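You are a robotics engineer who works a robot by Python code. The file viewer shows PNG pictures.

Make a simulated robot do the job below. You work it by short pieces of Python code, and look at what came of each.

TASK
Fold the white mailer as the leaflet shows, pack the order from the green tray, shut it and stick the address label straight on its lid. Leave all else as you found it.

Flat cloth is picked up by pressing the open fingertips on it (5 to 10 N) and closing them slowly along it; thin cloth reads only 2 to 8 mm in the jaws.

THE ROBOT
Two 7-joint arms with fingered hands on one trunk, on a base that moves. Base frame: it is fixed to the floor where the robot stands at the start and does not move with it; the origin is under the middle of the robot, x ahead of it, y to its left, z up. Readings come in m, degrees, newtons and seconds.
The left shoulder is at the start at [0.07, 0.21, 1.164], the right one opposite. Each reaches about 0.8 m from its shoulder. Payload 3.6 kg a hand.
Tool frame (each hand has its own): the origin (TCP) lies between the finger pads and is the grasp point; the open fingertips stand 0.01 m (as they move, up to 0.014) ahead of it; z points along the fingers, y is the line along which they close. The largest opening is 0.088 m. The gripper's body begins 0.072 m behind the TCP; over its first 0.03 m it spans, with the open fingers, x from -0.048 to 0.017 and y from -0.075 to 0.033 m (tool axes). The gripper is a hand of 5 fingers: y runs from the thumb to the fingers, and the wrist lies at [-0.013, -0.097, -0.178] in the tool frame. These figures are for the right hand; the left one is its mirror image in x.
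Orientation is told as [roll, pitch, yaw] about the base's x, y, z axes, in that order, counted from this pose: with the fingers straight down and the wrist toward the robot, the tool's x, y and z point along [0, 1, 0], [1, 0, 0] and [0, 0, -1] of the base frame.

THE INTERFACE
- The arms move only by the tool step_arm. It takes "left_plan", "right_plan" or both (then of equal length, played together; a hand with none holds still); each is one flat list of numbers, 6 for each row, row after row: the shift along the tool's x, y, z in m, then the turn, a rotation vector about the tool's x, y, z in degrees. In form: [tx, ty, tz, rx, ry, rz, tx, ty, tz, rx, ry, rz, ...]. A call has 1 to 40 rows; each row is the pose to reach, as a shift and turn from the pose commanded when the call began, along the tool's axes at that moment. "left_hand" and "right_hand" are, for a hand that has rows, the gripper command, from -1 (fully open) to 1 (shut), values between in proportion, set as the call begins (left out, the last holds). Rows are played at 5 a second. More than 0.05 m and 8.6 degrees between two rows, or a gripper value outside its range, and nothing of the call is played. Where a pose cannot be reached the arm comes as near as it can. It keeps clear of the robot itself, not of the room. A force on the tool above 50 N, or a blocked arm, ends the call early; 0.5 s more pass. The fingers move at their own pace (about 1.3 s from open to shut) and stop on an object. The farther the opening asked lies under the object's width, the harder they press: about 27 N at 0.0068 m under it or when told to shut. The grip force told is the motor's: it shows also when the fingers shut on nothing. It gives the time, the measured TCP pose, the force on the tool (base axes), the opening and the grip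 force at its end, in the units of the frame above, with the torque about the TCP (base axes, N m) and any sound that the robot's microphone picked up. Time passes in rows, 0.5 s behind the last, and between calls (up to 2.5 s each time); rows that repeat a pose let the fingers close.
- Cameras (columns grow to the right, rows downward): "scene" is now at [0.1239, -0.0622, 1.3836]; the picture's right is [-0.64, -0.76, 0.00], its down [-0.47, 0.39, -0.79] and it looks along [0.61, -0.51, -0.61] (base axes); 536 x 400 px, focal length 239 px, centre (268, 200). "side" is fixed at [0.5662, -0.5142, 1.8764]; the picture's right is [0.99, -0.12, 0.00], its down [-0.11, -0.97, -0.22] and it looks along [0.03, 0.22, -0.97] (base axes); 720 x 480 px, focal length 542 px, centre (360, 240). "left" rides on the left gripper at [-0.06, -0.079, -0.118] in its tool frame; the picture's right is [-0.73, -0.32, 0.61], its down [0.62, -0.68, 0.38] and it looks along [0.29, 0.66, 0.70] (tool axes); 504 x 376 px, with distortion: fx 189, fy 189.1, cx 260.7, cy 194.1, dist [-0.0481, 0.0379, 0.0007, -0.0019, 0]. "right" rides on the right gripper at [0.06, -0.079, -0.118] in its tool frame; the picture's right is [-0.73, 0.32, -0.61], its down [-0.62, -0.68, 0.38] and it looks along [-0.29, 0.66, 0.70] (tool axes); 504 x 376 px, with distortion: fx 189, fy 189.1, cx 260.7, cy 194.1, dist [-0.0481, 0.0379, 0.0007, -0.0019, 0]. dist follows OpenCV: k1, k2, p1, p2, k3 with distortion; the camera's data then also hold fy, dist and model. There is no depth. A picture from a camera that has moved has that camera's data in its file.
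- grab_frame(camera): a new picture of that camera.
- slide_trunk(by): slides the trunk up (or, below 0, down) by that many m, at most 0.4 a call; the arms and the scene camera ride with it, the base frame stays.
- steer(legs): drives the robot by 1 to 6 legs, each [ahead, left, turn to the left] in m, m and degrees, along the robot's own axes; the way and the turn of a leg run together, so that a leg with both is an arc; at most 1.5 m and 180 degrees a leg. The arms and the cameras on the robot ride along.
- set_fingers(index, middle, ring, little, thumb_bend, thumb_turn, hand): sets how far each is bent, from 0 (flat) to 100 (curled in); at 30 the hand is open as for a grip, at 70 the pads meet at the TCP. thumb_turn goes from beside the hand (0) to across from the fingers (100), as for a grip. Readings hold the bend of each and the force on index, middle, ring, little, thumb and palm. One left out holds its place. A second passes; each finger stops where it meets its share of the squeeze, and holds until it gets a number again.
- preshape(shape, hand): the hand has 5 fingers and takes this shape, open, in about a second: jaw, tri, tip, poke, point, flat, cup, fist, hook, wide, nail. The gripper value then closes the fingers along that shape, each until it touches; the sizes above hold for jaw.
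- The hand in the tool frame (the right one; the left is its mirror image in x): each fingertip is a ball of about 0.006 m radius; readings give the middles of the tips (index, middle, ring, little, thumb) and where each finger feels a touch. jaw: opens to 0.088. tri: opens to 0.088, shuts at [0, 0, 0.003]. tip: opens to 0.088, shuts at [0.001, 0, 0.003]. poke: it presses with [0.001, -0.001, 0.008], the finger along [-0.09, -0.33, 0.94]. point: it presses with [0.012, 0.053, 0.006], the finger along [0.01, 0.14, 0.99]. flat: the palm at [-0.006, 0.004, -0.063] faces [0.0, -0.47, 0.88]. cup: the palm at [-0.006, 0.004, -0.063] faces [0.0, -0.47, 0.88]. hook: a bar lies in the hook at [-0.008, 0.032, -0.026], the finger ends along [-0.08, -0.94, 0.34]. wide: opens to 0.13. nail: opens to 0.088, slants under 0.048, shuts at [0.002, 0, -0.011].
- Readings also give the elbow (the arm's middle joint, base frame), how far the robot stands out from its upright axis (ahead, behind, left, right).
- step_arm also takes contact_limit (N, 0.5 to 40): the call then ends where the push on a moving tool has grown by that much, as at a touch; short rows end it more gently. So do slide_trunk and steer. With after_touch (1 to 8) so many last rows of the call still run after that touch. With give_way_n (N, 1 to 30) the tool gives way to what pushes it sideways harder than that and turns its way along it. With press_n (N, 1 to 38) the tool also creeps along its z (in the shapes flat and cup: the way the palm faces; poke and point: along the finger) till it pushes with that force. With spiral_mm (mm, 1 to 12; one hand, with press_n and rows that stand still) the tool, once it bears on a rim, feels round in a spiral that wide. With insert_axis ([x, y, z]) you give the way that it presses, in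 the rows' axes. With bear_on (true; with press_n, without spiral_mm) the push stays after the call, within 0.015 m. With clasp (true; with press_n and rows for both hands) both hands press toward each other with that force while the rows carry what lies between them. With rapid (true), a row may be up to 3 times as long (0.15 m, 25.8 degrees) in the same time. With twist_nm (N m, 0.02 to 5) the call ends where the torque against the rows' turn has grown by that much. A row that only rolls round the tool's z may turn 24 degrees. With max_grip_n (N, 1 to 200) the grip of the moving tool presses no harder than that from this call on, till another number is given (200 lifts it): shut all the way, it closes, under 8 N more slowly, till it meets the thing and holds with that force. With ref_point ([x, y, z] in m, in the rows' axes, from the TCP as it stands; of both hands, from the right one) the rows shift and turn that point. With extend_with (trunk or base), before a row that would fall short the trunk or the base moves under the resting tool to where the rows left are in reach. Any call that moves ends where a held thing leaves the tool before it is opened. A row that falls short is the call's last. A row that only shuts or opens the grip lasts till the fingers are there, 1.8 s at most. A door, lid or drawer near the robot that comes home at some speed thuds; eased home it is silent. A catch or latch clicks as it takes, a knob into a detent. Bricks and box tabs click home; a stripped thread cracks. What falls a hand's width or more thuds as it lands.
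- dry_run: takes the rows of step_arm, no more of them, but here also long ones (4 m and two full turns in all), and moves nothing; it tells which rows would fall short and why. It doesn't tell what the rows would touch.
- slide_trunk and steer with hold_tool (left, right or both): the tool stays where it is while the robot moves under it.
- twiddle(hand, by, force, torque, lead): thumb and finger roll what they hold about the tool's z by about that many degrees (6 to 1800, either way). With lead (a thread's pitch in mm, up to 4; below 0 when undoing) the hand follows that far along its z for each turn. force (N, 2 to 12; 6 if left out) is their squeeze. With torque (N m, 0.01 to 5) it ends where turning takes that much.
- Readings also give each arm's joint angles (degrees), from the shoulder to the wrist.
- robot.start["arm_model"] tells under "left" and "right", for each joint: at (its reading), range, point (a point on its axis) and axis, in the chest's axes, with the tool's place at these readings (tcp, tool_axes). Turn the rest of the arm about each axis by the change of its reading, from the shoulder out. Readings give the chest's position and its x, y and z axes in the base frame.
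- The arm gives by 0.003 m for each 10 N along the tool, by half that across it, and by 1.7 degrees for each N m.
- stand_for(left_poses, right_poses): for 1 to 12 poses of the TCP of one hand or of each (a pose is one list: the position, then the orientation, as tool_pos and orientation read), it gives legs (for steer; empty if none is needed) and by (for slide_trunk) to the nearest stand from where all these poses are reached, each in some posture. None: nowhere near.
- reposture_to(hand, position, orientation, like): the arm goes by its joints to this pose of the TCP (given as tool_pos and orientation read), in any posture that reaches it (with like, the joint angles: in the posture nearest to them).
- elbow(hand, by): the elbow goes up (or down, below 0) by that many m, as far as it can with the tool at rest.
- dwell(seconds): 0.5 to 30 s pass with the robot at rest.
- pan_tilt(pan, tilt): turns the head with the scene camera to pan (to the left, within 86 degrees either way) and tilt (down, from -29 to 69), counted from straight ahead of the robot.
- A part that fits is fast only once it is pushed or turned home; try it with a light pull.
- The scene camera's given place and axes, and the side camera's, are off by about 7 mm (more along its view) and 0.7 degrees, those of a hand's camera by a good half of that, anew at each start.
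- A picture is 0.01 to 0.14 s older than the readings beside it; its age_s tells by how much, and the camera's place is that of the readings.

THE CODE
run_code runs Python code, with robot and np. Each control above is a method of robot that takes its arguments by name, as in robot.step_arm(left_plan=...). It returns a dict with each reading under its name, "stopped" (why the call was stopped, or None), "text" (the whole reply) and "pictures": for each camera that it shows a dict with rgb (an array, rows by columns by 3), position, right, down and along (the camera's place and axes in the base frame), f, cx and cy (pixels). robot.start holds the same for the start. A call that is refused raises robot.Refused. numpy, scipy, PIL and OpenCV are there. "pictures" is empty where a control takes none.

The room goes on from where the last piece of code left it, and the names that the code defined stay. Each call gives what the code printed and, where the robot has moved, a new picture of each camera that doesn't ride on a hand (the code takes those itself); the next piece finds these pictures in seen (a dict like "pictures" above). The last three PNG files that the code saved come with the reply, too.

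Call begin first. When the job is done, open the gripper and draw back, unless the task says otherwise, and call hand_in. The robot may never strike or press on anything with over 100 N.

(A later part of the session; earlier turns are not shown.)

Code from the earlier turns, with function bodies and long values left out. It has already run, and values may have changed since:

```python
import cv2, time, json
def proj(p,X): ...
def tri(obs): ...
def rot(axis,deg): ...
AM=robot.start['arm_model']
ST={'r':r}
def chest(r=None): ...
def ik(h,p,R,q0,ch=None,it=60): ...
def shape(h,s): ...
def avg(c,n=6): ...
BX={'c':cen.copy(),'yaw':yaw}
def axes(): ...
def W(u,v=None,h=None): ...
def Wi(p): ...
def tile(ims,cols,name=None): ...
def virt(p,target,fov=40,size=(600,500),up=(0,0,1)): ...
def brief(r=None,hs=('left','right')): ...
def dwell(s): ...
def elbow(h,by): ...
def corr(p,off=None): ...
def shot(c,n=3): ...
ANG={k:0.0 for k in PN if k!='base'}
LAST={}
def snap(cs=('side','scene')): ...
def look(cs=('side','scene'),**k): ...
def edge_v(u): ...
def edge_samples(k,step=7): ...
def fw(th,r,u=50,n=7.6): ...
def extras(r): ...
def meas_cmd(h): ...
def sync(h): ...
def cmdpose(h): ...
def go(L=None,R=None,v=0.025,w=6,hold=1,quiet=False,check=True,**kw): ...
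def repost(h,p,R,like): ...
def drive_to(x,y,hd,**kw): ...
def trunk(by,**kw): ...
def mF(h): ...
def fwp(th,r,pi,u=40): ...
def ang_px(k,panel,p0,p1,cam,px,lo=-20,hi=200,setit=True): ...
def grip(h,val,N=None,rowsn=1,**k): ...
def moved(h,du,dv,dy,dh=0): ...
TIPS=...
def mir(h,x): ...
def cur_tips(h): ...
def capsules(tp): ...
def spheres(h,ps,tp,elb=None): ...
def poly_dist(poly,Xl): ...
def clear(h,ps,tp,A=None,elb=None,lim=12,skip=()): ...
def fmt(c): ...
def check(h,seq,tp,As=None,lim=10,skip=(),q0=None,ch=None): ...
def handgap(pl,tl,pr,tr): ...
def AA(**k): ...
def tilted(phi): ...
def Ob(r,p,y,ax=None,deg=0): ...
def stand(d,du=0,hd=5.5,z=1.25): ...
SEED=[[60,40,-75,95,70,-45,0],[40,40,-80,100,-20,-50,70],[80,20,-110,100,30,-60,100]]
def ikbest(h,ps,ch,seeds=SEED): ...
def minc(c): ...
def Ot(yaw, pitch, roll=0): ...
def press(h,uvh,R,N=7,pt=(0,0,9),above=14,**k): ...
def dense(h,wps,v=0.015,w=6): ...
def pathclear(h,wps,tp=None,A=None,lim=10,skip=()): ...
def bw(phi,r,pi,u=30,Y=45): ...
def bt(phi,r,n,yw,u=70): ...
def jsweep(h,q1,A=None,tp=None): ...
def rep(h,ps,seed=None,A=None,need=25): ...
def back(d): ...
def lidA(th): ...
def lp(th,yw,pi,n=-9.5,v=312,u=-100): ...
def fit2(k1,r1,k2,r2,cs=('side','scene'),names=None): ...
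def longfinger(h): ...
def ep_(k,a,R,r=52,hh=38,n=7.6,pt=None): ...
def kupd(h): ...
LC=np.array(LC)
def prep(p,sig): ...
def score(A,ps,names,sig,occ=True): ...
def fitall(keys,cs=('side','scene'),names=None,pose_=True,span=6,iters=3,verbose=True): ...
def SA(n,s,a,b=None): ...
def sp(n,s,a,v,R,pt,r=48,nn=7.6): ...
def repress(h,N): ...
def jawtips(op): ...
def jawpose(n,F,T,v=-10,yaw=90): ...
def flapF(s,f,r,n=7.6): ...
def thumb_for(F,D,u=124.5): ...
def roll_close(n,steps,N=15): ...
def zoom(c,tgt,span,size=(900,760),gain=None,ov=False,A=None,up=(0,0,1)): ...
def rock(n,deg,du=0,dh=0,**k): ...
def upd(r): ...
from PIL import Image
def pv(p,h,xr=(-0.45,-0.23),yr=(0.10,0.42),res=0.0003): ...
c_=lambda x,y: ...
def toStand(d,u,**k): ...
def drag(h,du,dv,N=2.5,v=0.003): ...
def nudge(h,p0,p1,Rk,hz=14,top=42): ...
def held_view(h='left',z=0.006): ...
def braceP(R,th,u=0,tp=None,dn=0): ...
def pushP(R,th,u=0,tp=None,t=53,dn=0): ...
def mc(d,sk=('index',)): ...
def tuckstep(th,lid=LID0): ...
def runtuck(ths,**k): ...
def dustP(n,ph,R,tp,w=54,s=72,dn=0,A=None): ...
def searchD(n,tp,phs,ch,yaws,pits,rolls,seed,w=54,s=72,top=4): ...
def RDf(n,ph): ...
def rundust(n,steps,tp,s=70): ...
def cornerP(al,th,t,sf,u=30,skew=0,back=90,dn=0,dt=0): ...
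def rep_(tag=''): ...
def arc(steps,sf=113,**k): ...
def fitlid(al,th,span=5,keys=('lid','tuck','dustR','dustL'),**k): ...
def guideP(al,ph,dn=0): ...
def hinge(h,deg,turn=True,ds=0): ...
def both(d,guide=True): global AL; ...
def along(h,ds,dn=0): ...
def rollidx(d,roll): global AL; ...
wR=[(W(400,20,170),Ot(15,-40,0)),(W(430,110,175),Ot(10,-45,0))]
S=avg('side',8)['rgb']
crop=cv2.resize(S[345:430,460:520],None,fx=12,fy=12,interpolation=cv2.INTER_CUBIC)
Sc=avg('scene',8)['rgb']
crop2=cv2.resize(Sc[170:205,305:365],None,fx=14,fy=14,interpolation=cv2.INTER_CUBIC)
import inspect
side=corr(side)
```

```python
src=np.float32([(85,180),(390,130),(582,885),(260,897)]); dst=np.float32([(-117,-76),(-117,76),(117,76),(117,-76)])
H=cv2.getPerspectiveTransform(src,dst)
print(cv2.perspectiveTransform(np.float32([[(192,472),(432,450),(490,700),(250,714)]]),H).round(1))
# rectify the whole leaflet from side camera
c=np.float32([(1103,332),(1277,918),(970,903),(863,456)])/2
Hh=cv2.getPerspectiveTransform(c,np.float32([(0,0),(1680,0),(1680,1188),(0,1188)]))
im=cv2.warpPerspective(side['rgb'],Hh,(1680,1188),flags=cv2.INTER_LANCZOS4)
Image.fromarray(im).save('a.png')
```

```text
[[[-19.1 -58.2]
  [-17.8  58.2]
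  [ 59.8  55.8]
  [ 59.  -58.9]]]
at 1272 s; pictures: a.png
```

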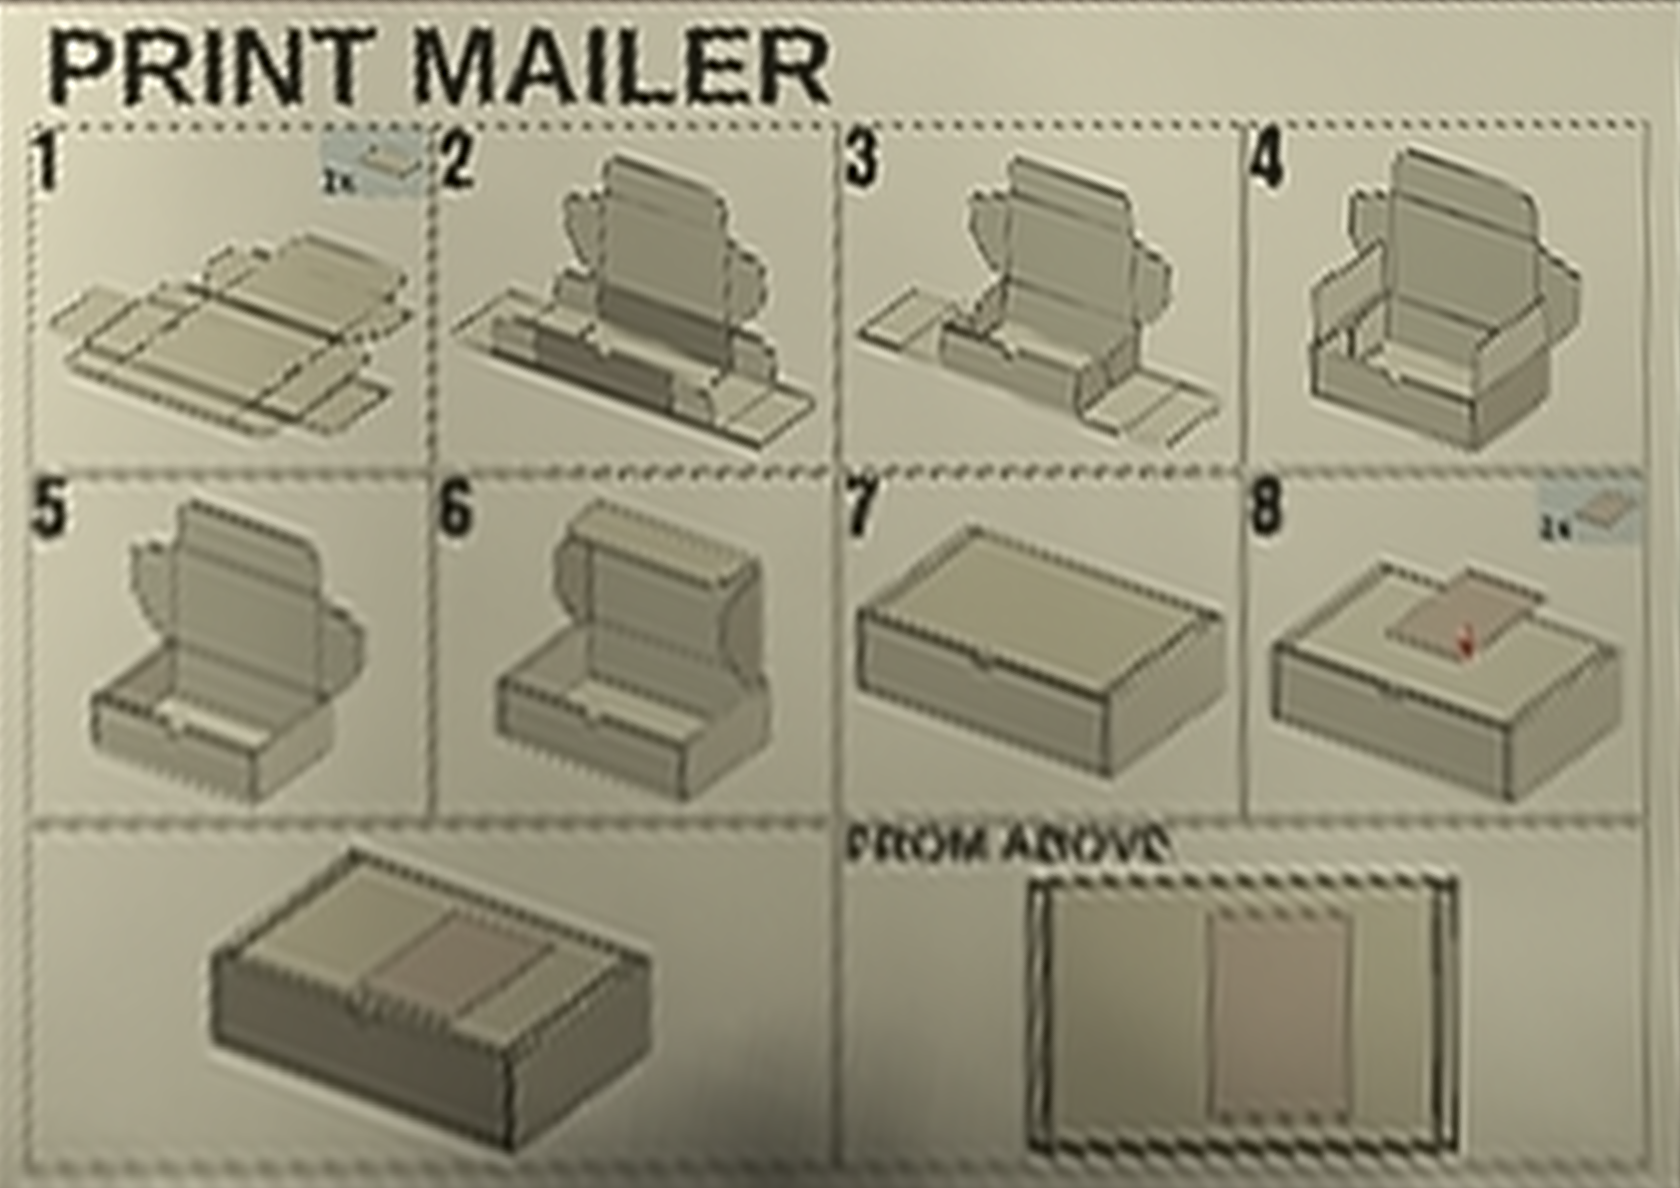

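```python
snap(('right','left'))
tile([cv2.resize(LAST[c]['rgb'],None,fx=1.9,fy=1.9,interpolation=cv2.INTER_CUBIC) for c in ('left','right')],2,'a.png')
print(AM['right']['range'])
print(TIPS.keys()); print(SEED)
print([Wi(np.array(p)).round(1) for p in LC])
```

```text
[[-66.0, 170.0], [-23.0, 147.0], [-147.0, 147.0], [2.0, 144.0], [-164.0, 164.0], [-81.0, 81.0], [-172.0, 172.0]]
dict_keys(['jaw_open', 'jaw_shut', 'flat', 'poke', 'point', 'blade', 'spread', 'long'])
[[60, 40, -75, 95, 70, -45, 0], [40, 40, -80, 100, -20, -50, 70], [80, 20, -110, 100, 30, -60, 100]]
[array([322.8, 159.9,  74.4]), array([398.1, 176. ,  77.6]), array([424.3,  64.4,  78.6]), array([350.3,  47.2,  72.7])]
at 1272 s; pictures: a.png
```

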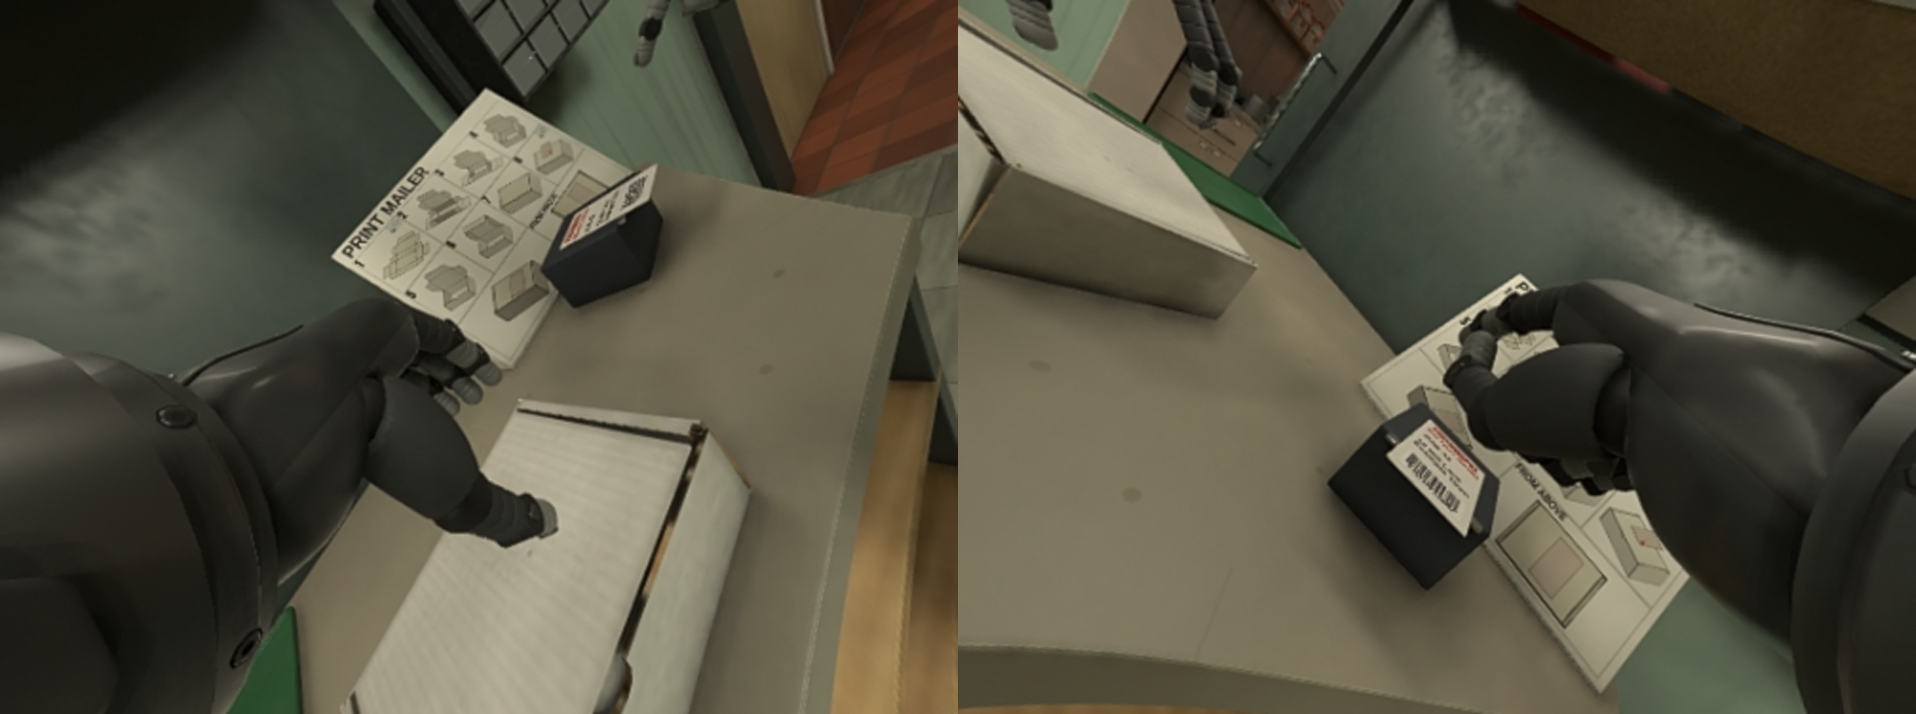

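```python
LAST['right']=shot('right',6); LAST['left']=shot('left',6); LAST['scene']=shot('scene',6)
ims=[]; VL={}
cen=np.mean(LC,0)
for c in ('side','scene','left','right'):
    p=LAST[c]; d=np.linalg.norm(cen-p['position']); q=virt(p,cen,np.degrees(2*np.arctan(0.11/d)),(800,700),up=axes()[:,1] if c=='side' else (0,0,1)); VL[c]=q
    im=q['rgb'].copy()
    for uv in proj(q,np.array(LC)): cv2.circle(im,tuple(int(round(x)) for x in uv),3,(0,255,0),-1)
    ims.append(im)
tile(ims,2,'a.png')
```

```text
at 1272 s; pictures: a.png
```

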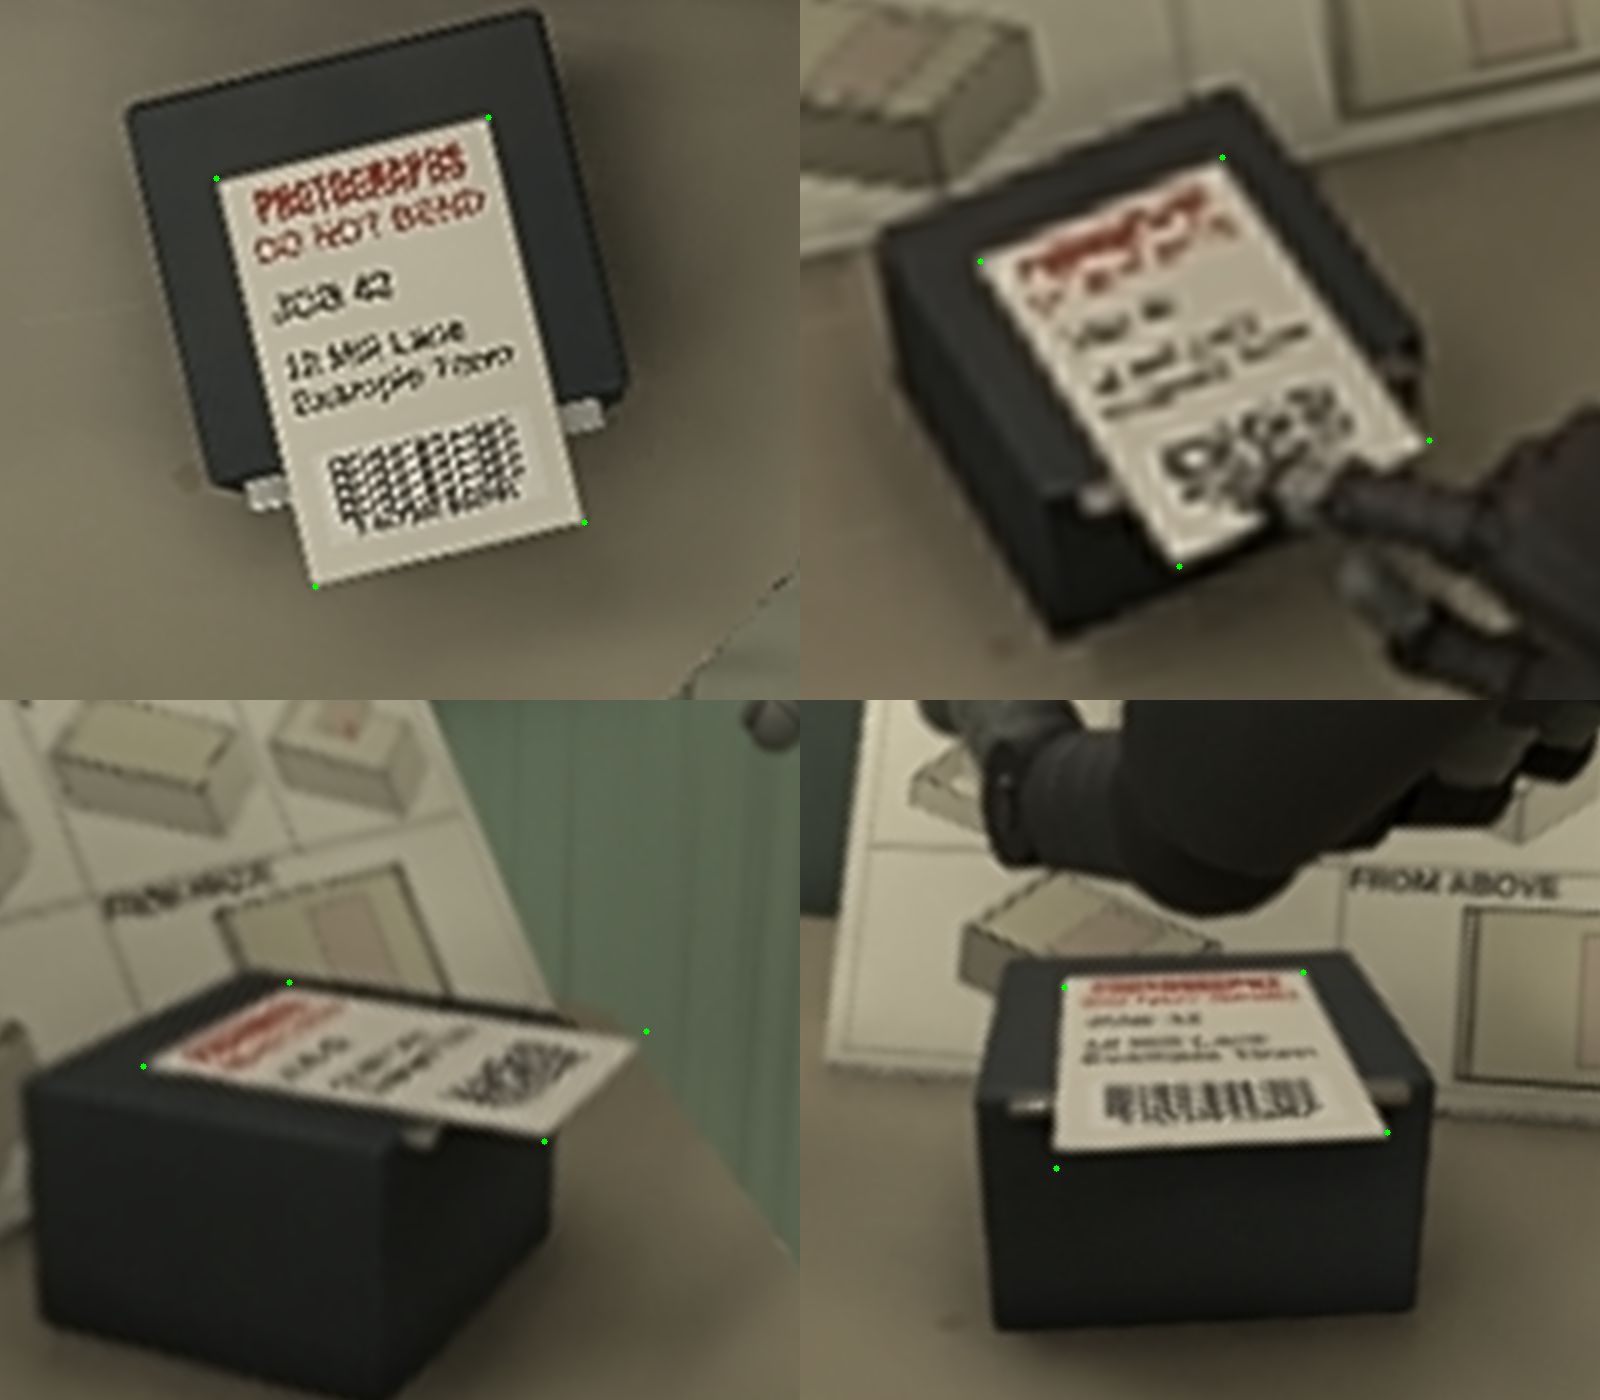

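```python
px={'side':[(217,179),(489,117),(584,522),(315,587)],'scene':[(180,261),(422,157),(629,440),(379,567)],'left':[(145,364),(285,288),(641,339),(550,438)],'right':[(265,277),(505,274),(588,436),(254,451)]}
LC2=[]
for i in range(4):
    X,e=tri([(VL[c],*px[c][i]) for c in px]); LC2.append(X); print(X.round(4),e,Wi(X).round(1))
LC2=np.array(LC2)
la=(LC2[0]+LC2[1]-LC2[2]-LC2[3])/2; lb=(LC2[1]+LC2[2]-LC2[0]-LC2[3])/2
print('len',np.linalg.norm(la),np.linalg.norm(lb),'yaw',np.degrees(np.arctan2(la[1],la[0])),np.degrees(np.arctan2(lb[1],lb[0]))+90)
# peel bar ends, dispenser front top corners
print([Wi(tri([(VL['side'],*a),(VL['right'],*b)])[0]).round(1) for a,b in (((255,512),(210,408)),((607,425),(608,402)))])
```

```text
[ 0.669  -0.4088  0.9262] [0.0003, 0.0008, 0.0011, 0.0017] [323.  159.2  76.2]
[ 0.6951 -0.4818  0.926 ] [0.0008, 0.0003, 0.001, 0.0006] [398.4 177.   76. ]
[ 0.587  -0.5202  0.9266] [0.0008, 0.0006, 0.0009, 0.0005] [424.4  65.3  76.6]
[ 0.5598 -0.4486  0.9253] [0.0007, 0.0009, 0.0015, 0.002] [350.1  46.2  75.3]
len 0.11546937935405886 0.07705629691474764 yaw 19.776698454428058 20.29260429734741
[array([333.9,  67.3,  76.9]), array([430.3,  91.2,  73.8])]
at 1272 s; pictures: none, as the robot has not moved
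```

```python
LE=(LC2[2]+LC2[3])/2; LE[2]=0.926; LYAW=20.0
def Rpin(yaw,pitch,up=True,roll=0):
    # yaw world deg; pitch>0 = pointing down; up: palm up (thumb on top)
    Rz=rot([0,0,1],yaw+1e-9); z=np.array([np.cos(np.radians(pitch)),0,-np.sin(np.radians(pitch))]); y=np.array([np.sin(np.radians(pitch)),0,np.cos(np.radians(pitch))])*(-1 if up else 1)
    R=np.stack([np.cross(y,z),y,z],1); return Rz@rot([1,0,0],roll+1e-9)@R
SE2=SEED+[[20,20,0,90,90,0,0],[20,20,-30,90,-90,30,0],[20,30,-40,90,140,30,-30],[20,30,-40,90,-140,-30,30],[20,10,-10,90,0,30,150],[20,10,-10,90,0,30,-150]]
fw=rot([0,0,1],LYAW)@[1,0,0]
for upf,pit in ((True,0),(False,15)):
  for d,u,z in ((0.5,237,1.38),(0.5,237,1.25),(0.5,237,1.15),(0.5,100,1.25),(0.6,237,1.2),(0.6,100,1.2)):
    ch=stand(d,u/1000,6.0,z)
    a=ikbest('right',(LE+fw*0.010,Rpin(LYAW,pit,upf)),ch,SE2)
    ch=stand(d+0.1,(u-360)/1000,6.0,z)
    b=ikbest('right',(W(20,-47,85),Rpin(BX['yaw'],pit+8,upf)),ch,SE2)
    print(upf,d,u,z,'pick %.0f'%a[0],np.round(a[1]).astype(int),'place %.0f'%b[0],np.round(b[1]).astype(int))
```

```text
True 0.5 237 1.38 pick 45 [  18   30  -51   84   -8  -32 -127] place 28 [  12   20  -39   90   -9  -53 -132]
True 0.5 237 1.25 pick 32 [  67   47 -106  108    2  -49  -89] place 18 [  85   36 -122  112   20  -63  -73]
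True 0.5 237 1.15 pick 24 [  91   49 -117  120   17  -52  -88] place 17 [ 103   38 -125  121   35  -64  -76]
True 0.5 100 1.25 pick 39 [  63   65 -100  105    2  -28  -96] place 32 [  68   63 -101  112   17  -49  -97]
True 0.6 237 1.2 pick 43 [  77   39 -104   91   22  -38 -102] place 30 [  90   32 -117   93   36  -51  -88]
True 0.6 100 1.2 pick 43 [  77   55 -104   87   32  -22 -118] place 37 [  78   53  -99   94   38  -44 -113]
False 0.5 237 1.38 pick 6 [ 17  -4  13  31 -29  67  15] place 33 [  6  10 -30  60  43  48 -27]
False 0.5 237 1.25 pick 44 [  7  24 -33  83  45  37 -21] place 37 [  7  27 -41  96 -93 -44 115]
False 0.5 237 1.15 pick 40 [ 16  40 -45 104  86  38 -52] place 29 [  2  20 -26 115 -70 -31  81]
False 0.5 100 1.25 pick 42 [  2  29 -12  77  15  39  15] place 49 [ -4  32 -17  95  65  28 -36]
False 0.6 237 1.2 pick 45 [ 27  24 -42  70  56  35 -21] place 43 [ 21  20 -36  85 -87 -33 110]
False 0.6 100 1.2 pick 38 [ 20  16   1  63 -22  35  41] place 50 [ 14  27 -18  83  69  18 -41]
at 1272 s; pictures: none, as the robot has not moved
```

```python
print(TIPS['poke'],TIPS['point'],TIPS['blade'],TIPS['long'])
q0r=[18,30,-51,84,-8,-32,-127]; q0l=ST['r']['left_joint angles']; print(q0l, chest()[0])
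for d in (0.45,0.5,0.55):
  for u in (-100,-50,0,60):
    for z in (1.38,1.30):
        ch=stand(d,u/1000,6.0,z); out=[]
        for pit in (0,20):
            q,ep,er,mg,_=ik('right',W(20,-47,90),Rpin(BX['yaw'],pit,True),q0r,ch); out.append('R%d: %.0f/%.0f %s'%(pit,ep*1000,mg,np.round(q).astype(int).tolist()))
        for yw,pt in ((-70,-35),):
            q,ep,er,mg,_=ik('left',W(20,45,80),Ot(yw,pt,0),q0l,ch); out.append('L: %.0f/%.0f %s'%(ep*1000,mg,np.round(q).astype(int).tolist()))
        print(d,u,z,' | '.join(out))
```

```text
[[1.4, 0.4, 3.6], [-6.6, -2.2, -35], [-21, -6, -41.5], [-31.7, -6.4, -47], [8.6, 1.8, -32]] [[12, 53, 0], [-7.7, -7.6, -43], [-20.7, -9, -47], [-32, -9, -50], [16, 28, -22]] [[  8.7  67.4  -6.2]
 [ -8.8  84.2 -11.2]
 [-26.6  76.7 -15.2]
 [-43.3  62.6 -27.6]
 [ 27.3  30.9 -34.1]] [[  9.7  81.7 -21. ]
 [ -8.5  -6.  -48.2]
 [-21.7  -8.1 -52.8]
 [-31.3  -8.1 -56. ]
 [ 15.5  25.5 -22.9]]
[49.5, 64.7, -93.3, 110.4, -15.4, -14.5, 80.2] [ 0.0102 -0.3992  1.3871]
0.45 -100 1.38 R0: 0/26 [-9, 27, -47, 110, -38, -55, -111] | R20: 0/6 [5, 32, -54, 116, -7, -75, -118] | L: 0/36 [40, 13, -78, 62, -31, 16, 71]
0.45 -100 1.3 R0: 0/15 [-11, 27, -44, 126, -31, -66, -123] | R20: 0/0 [-18, -4, -19, 130, -17, -81, -169] | L: 0/44 [55, 21, -93, 80, -16, 3, 74]
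0.45 -50 1.38 R0: 0/24 [-9, 18, -49, 106, -42, -57, -114] | R20: 0/4 [-1, 18, -48, 112, -14, -77, -128] | L: 0/43 [38, 20, -76, 67, -32, 19, 72]
0.45 -50 1.3 R0: 0/15 [-12, 16, -45, 122, -37, -66, -129] | R20: 0/0 [-17, -9, -27, 125, -25, -81, -164] | L: 0/51 [54, 28, -91, 85, -18, 7, 75]
0.45 0 1.38 R0: 0/22 [-8, 10, -51, 100, -47, -59, -114] | R20: 0/5 [-5, 5, -45, 107, -23, -76, -134] | L: 0/49 [36, 26, -72, 70, -34, 23, 72]
0.45 0 1.3 R0: 0/14 [-12, 6, -47, 116, -43, -67, -131] | R20: 0/0 [-15, -13, -33, 119, -32, -81, -159] | L: 0/56 [52, 36, -88, 88, -22, 12, 76]
0.45 60 1.38 R0: 0/20 [-5, 0, -54, 92, -51, -61, -112] | R20: 0/6 [-4, -5, -47, 98, -30, -75, -134] | L: 0/51 [34, 33, -68, 71, -34, 30, 71]
0.45 60 1.3 R0: 0/14 [-10, -4, -51, 107, -50, -67, -129] | R20: 0/0 [-12, -18, -39, 110, -38, -81, -153] | L: 0/55 [48, 43, -82, 89, -24, 19, 77]
0.5 -100 1.38 R0: 0/26 [-1, 26, -49, 104, -32, -55, -112] | R20: 0/8 [18, 33, -62, 109, 2, -73, -114] | L: 0/27 [45, 4, -76, 42, -26, 27, 67]
0.5 -100 1.3 R0: 0/14 [0, 28, -46, 120, -24, -67, -122] | R20: 0/5 [65, 40, -106, 122, 21, -76, -82] | L: 0/38 [57, 15, -91, 66, -15, 13, 75]
0.5 -50 1.38 R0: 0/24 [0, 17, -50, 100, -36, -57, -114] | R20: 0/5 [15, 22, -58, 105, -4, -76, -119] | L: 0/35 [44, 12, -76, 49, -27, 28, 68]
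0.5 -50 1.3 R0: 0/13 [-1, 16, -46, 116, -30, -68, -127] | R20: 0/6 [78, 26, -120, 118, 28, -75, -67] | L: 0/46 [56, 23, -90, 71, -17, 16, 75]
0.5 0 1.38 R0: 0/22 [1, 9, -51, 95, -40, -59, -114] | R20: 0/3 [10, 10, -53, 99, -12, -78, -125] | L: 0/42 [43, 19, -74, 53, -28, 32, 68]
0.5 0 1.3 R0: 0/13 [-2, 6, -47, 110, -36, -68, -130] | R20: 0/0 [-7, -15, -28, 112, -29, -81, -161] | L: 0/53 [55, 30, -88, 74, -19, 20, 75]
0.5 60 1.38 R0: 0/20 [4, 0, -55, 86, -45, -61, -112] | R20: 0/4 [9, -2, -51, 91, -20, -77, -128] | L: 0/44 [41, 26, -71, 55, -28, 37, 68]
0.5 60 1.3 R0: 0/12 [0, -3, -50, 101, -42, -69, -128] | R20: 0/0 [-3, -19, -35, 103, -34, -81, -154] | L: 0/55 [53, 37, -84, 75, -21, 26, 75]
0.55 -100 1.38 R0: 0/28 [8, 25, -51, 97, -26, -53, -112] | R20: 0/12 [28, 32, -67, 100, 9, -69, -113] | L: 20/19 [48, -4, -68, 24, -32, 37, 66]
0.55 -100 1.3 R0: 0/15 [11, 29, -49, 112, -17, -66, -119] | R20: 0/7 [56, 39, -91, 113, 23, -74, -96] | L: 0/29 [59, 6, -90, 45, -14, 25, 74]
0.55 -50 1.38 R0: 0/25 [9, 17, -52, 93, -30, -56, -113] | R20: 0/8 [28, 23, -66, 96, 5, -73, -114] | L: 6/16 [50, -2, -71, 18, -26, 45, 62]
0.55 -50 1.3 R0: 0/13 [10, 18, -49, 108, -23, -68, -124] | R20: 0/8 [70, 28, -108, 109, 29, -73, -82] | L: 0/38 [59, 15, -89, 52, -15, 26, 74]
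0.55 0 1.38 R0: 0/23 [10, 9, -53, 87, -34, -58, -113] | R20: 0/6 [26, 14, -63, 90, 0, -75, -116] | L: 0/18 [50, 4, -74, 20, -22, 48, 62]
0.55 0 1.3 R0: 0/13 [9, 8, -49, 103, -29, -68, -126] | R20: 0/9 [76, 17, -114, 103, 34, -72, -74] | L: 0/44 [58, 21, -87, 56, -16, 30, 74]
0.55 60 1.38 R0: 0/21 [14, 0, -57, 78, -38, -60, -109] | R20: 0/5 [25, 2, -62, 81, -6, -76, -118] | L: 0/23 [49, 12, -73, 25, -23, 52, 62]
0.55 60 1.3 R0: 0/12 [11, -2, -51, 94, -35, -69, -125] | R20: 0/0 [7, -18, -32, 94, -28, -81, -151] | L: 0/46 [57, 28, -85, 58, -18, 35, 74]
at 1272 s; pictures: none, as the robot has not moved
```

```python
q0r=[7,24,-33,83,45,37,-21]
for z in (1.30,1.25,1.2):
    ch=stand(0.5,0.237,6.0,z); print('z',z)
    check('right',[(LE+fw*dx+[0,0,dz],Rpin(LYAW,pit,False)) for dx,dz,pit in ((-0.04,0.03,20),(0.013,0.0015,18),(0.025,0.05,30))],jawtips(20),lim=25,skip=('label',),q0=q0r,ch=ch)
for d in (0.5,0.55):
  for u in (-60,0,60):
    for z in (1.28,1.22):
        ch=stand(d,u/1000,6.0,z); out=[]
        for pit in (12,28):
            q,ep,er,mg,_=ik('right',W(20,-45,95),Rpin(BX['yaw'],pit,False),q0r,ch); out.append('R%d: %.0f/%.0f %s'%(pit,ep*1000,mg,np.round(q).astype(int).tolist()))
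        for yw,pt in ((-70,-35),):
            q,ep,er,mg,_=ik('left',W(20,45,80),Ot(yw,pt,0),q0l,ch); out.append('L: %.0f/%.0f %s'%(ep*1000,mg,np.round(q).astype(int).tolist()))
        print(d,u,z,' | '.join(out))
print(ANG)
ch=stand(0.52,0,6.0,1.25)
for hh,pit in ((95,15),(90,25),(88,32),(85,40)):
    check('right',[(W(20,-45,hh),Rpin(BX['yaw'],pit,False))],jawtips(0),lim=15,q0=q0r,ch=ch)
```

```text
z 1.3
  0 r ik 0mm m47 q[-3, 28, -30, 92, 48, 34, -25] | 
  1 r ik 0mm m39 q[10, 23, -37, 73, 43, 42, -17] | middle-disp:6 index-disp:6 ring-disp:9 thumb-disp:15 cam-table:16 little-disp:20
  2 r ik 0mm m40 q[3, 17, -19, 93, 54, 8, -37] | thumb-disp:14
z 1.25
  0 r ik 0mm m41 q[-6, 27, -23, 103, 52, 24, -31] | 
  1 r ik 0mm m48 q[6, 25, -32, 86, 48, 32, -24] | middle-disp:6 index-disp:6 ring-disp:9 thumb-disp:15 cam-table:16 little-disp:20
  2 r ik 0mm m30 q[1, 7, -7, 102, 53, -8, -44] | thumb-disp:14
z 1.2
  0 r ik 0mm m31 q[-9, 22, -14, 113, 57, 12, -39] | 
  1 r ik 0mm m47 q[4, 24, -26, 97, 55, 23, -33] | middle-disp:6 index-disp:6 ring-disp:9 thumb-disp:15 cam-table:16 little-disp:20
  2 r ik 0mm m24 q[2, 1, -2, 110, 40, -20, -35] | thumb-disp:14
0.5 -60 1.28 R12: 0/32 [-12, 10, -32, 93, 42, 49, -44] | R28: 0/26 [-20, 3, -24, 107, 59, 26, -66] | L: 0/46 [60, 23, -93, 74, -13, 13, 76]
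0.5 -60 1.22 R12: 0/33 [-15, 10, -30, 107, 48, 39, -54] | R28: 0/15 [-25, -8, -17, 119, 65, 10, -81] | L: 0/46 [72, 26, -101, 84, -3, 8, 75]
0.5 0 1.28 R12: 0/26 [-9, 3, -38, 88, 42, 52, -50] | R28: 0/22 [-16, -1, -32, 102, 62, 33, -73] | L: 0/54 [59, 31, -91, 78, -15, 18, 76]
0.5 0 1.22 R12: 0/27 [-12, 4, -37, 102, 48, 43, -60] | R28: 0/17 [-19, -6, -30, 114, 74, 24, -92] | L: 0/48 [71, 35, -99, 87, -7, 13, 77]
0.5 60 1.28 R12: 0/20 [-4, -3, -44, 80, 44, 57, -55] | R28: 0/19 [-10, -4, -42, 94, 66, 42, -78] | L: 0/57 [57, 39, -87, 79, -18, 24, 76]
0.5 60 1.22 R12: 0/21 [-7, -2, -44, 94, 50, 49, -66] | R28: 0/18 [-11, -5, -42, 106, 77, 38, -95] | L: 0/50 [69, 43, -97, 88, -11, 20, 78]
0.55 -60 1.28 R12: 0/31 [-4, 8, -32, 86, 44, 47, -43] | R28: 0/24 [-12, 1, -22, 101, 62, 23, -67] | L: 0/38 [62, 15, -92, 56, -12, 23, 76]
0.55 -60 1.22 R12: 0/30 [-7, 7, -28, 100, 50, 37, -53] | R28: 0/8 [-16, -15, -11, 112, 59, 4, -77] | L: 0/43 [73, 20, -100, 68, -5, 17, 79]
0.55 0 1.28 R12: 0/25 [-1, 2, -37, 80, 45, 51, -49] | R28: 0/21 [-8, -2, -30, 95, 66, 31, -74] | L: 0/47 [61, 24, -90, 61, -14, 27, 75]
0.55 0 1.22 R12: 0/25 [-4, 2, -35, 95, 51, 41, -59] | R28: 0/16 [-11, -7, -27, 107, 80, 23, -96] | L: 0/49 [72, 28, -98, 72, -7, 22, 79]
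0.55 60 1.28 R12: 0/19 [4, -4, -44, 72, 48, 56, -54] | R28: 0/18 [-2, -5, -40, 87, 71, 41, -78] | L: 0/48 [60, 31, -88, 62, -16, 33, 75]
0.55 60 1.22 R12: 0/20 [2, -3, -43, 87, 54, 48, -65] | R28: 0/18 [-2, -5, -41, 99, 85, 39, -96] | L: 0/51 [70, 36, -96, 73, -10, 28, 80]
{'front': 88.4, 'back': 91.5, 'lid': 88.8, 'tuck': 88, 'sideR': 90, 'rimR': 90, 'inR': 90, 'efR': 89.1, 'ebR': 94.8, 'dustR': 88, 'sideL': 90, 'rimL': 90, 'inL': 90, 'efL': 97.2, 'ebL': 89.2, 'dustL': 88}
  0 r ik 0mm m26 q[-9, 3, -36, 95, 50, 43, -59] | thumb-front:3 thumb-tuck:5 thumb-lid:5
  0 r ik 0mm m22 q[-13, -1, -32, 102, 62, 32, -74] | thumb-front:5 thumb-lid:5 thumb-tuck:5
  0 r ik 0mm m17 q[-16, -6, -28, 107, 77, 24, -92] | thumb-lid:4 thumb-front:6 thumb-tuck:6 middle-lid:15 index-lid:15
  0 r ik 0mm m23 q[-12, 0, -34, 111, -74, -34, 64] | thumb-lid:1 thumb-tuck:7 thumb-front:7 middle-lid:11 index-lid:11 ring-lid:13
at 1272 s; pictures: none, as the robot has not moved
```

```python
go(L=(W(40,-60,170),Ot(-45,-20,0)),quiet=True)
trunk(-0.10,hold_tool='both')
go(R=(W(400,-50,165),Ot(20,-45,0)),quiet=True)
shape('right','jaw'); dwell(1.0)
grip('right',0.45,N=12,rowsn=5)
Rp=Rpin(LYAW,18,False)
check('right',[(LE+fw*-0.05+[0,0,0.04],Rp)],cur_tips('right'),lim=30)
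go(R=(LE+fw*-0.05+[0,0,0.04],Rp),contact_limit=5,hold=3)
print(chest()[0],cur_tips('right'))
snap(('side','scene','left','right'))
tile([zoom('side',Wi(LE),330,up=axes()[:,1]),zoom('scene',Wi(LE),330),zoom('left',Wi(LE),330),zoom('right',Wi(LE),200)],2,'a.png')
```

```text
chest [0.0091, -0.3976, 1.2865]
 R uvh[401.7 -48.9 164.7] o[ -0.3 -44.8  20.1] F[-0.5 -0.6 -0.5] w24.1 g0.0 ff[0.0, 0.0, 0.0, 0.0, 0.1, 0.0] q[41, 69, -88, 132, 131, 50, -72]
  0 r ik 0mm m23 q[17, 46, -66, 98, 82, 58, -43] | 
 R uvh[399.2   6.2 114.1] o[ -0.2 -72.1  13.6] F[-0.8  0.4  0.4] w24.0 g0.1 ff[0.0, 0.1, 0.1, 0.0, 0.0, 0.1] q[32, 49, -87, 99, 91, 69, -44]
[ 0.009  -0.3973  1.2867] [[  5.4  17.8   3.1]
 [ -9.6  18.    3.7]
 [-23.   18.7   0.3]
 [-36.   19.8  -8.6]
 [  0.  -19.    3.4]]
at 1285 s; pictures: scene, side, a.png
```

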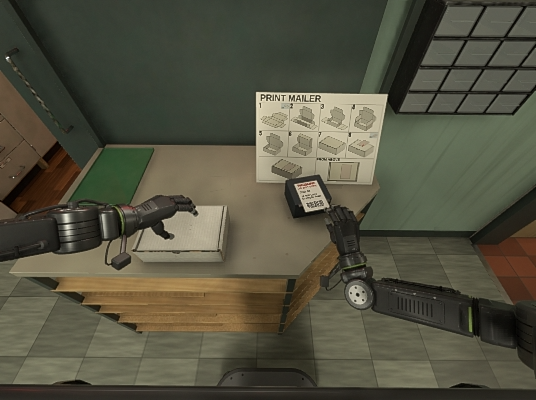

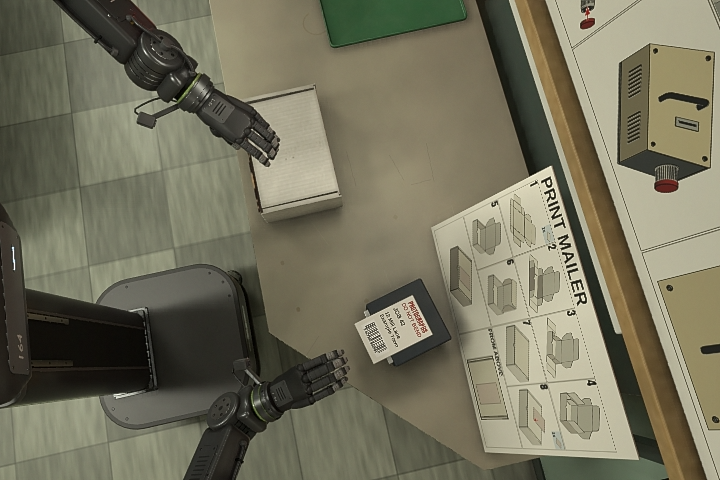

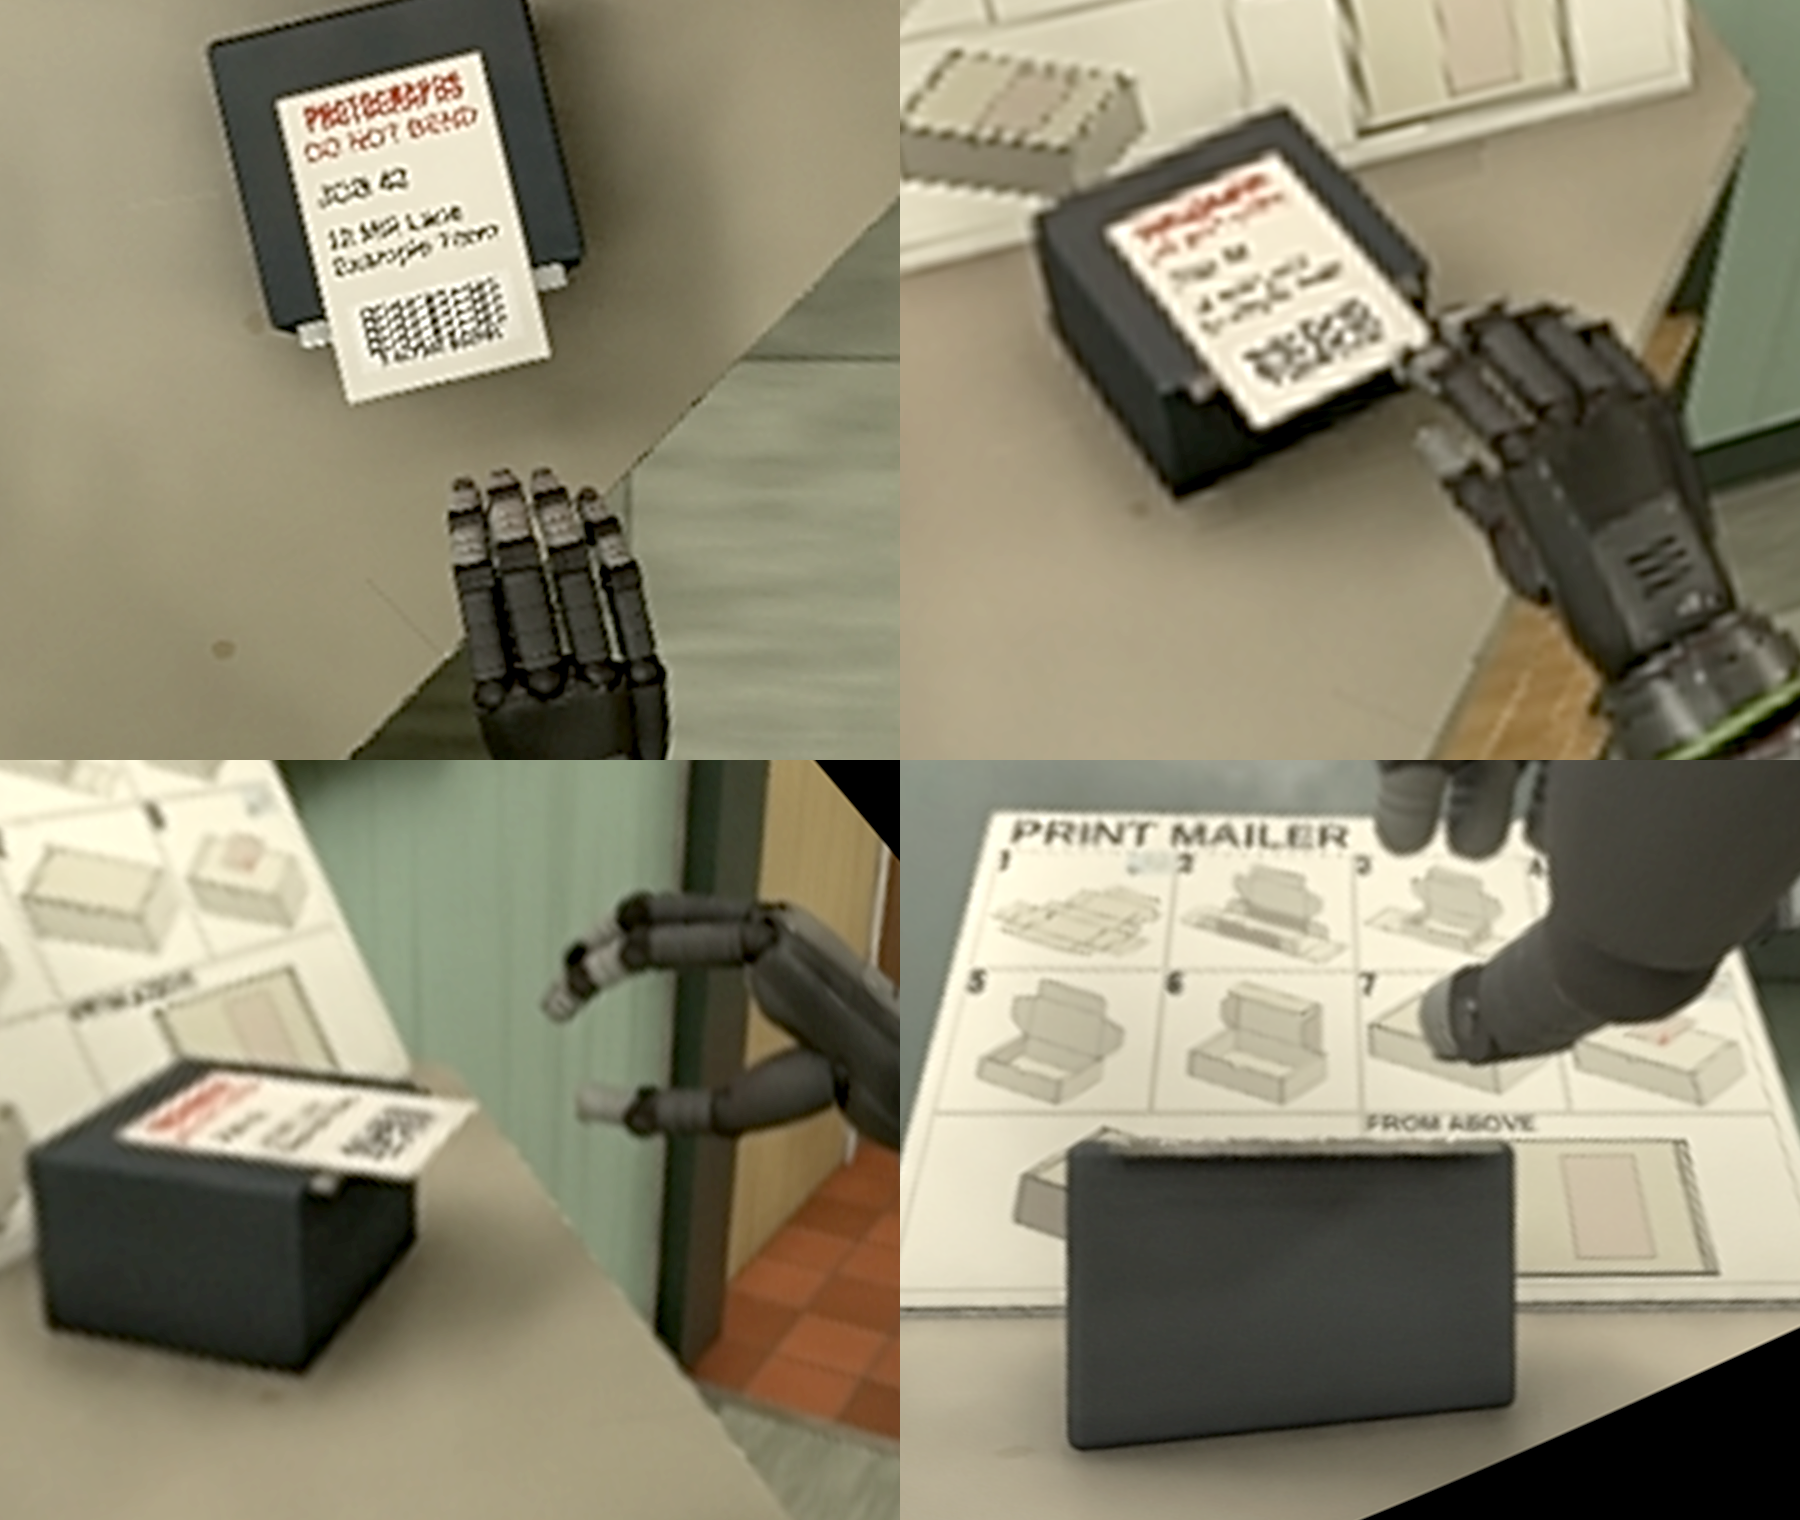

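```python
elbow('right',-0.08); sync('right'); brief(hs=['right'])
go(R=[(LE+fw*-0.030+[0,0,0.0015],Rp),(LE+fw*0.013+[0,0,0.0015],Rp)],v=0.01,contact_limit=3,hold=3)
print(ST['r']['right_elbow'] if 'right_elbow' in ST['r'] else '')
snap(('side','scene','left','right'))
tile([zoom('side',Wi(LE),240,up=axes()[:,1]),zoom('scene',Wi(LE),240),zoom('left',Wi(LE),200),zoom('right',Wi(LE),140)],2,'a.png')
```

```text
None [0.1214, -0.752, 1.0192]
 R uvh[399.3   7.  114. ] o[ -0.4 -71.8  13.9] F[-0.5  0.3 -0.2] w24.0 g0.0 ff[0.0, 0.0, 0.0, 0.0, 0.0, 0.1] q[-4, 33, -34, 99, 57, 38, -33]
 R uvh[399.3   7.  114. ] o[ -0.4 -71.8  13.9] F[-0.5  0.3 -0.2] w24.0 g0.0 ff[0.0, 0.0, 0.0, 0.0, 0.0, 0.1] q[-4, 33, -34, 99, 57, 38, -33]
 R uvh[382.5  68.7  78.5] o[ -0.2 -72.   13.6] F[ 0.4  0.1 -0.1] w24.0 g0.1 ff[0.1, 0.1, 0.0, 0.0, 0.1, 0.0] q[9, 26, -40, 79, 51, 41, -24]
[0.1771, -0.7079, 1.0074]
at 1291 s; pictures: scene, side, a.png
```

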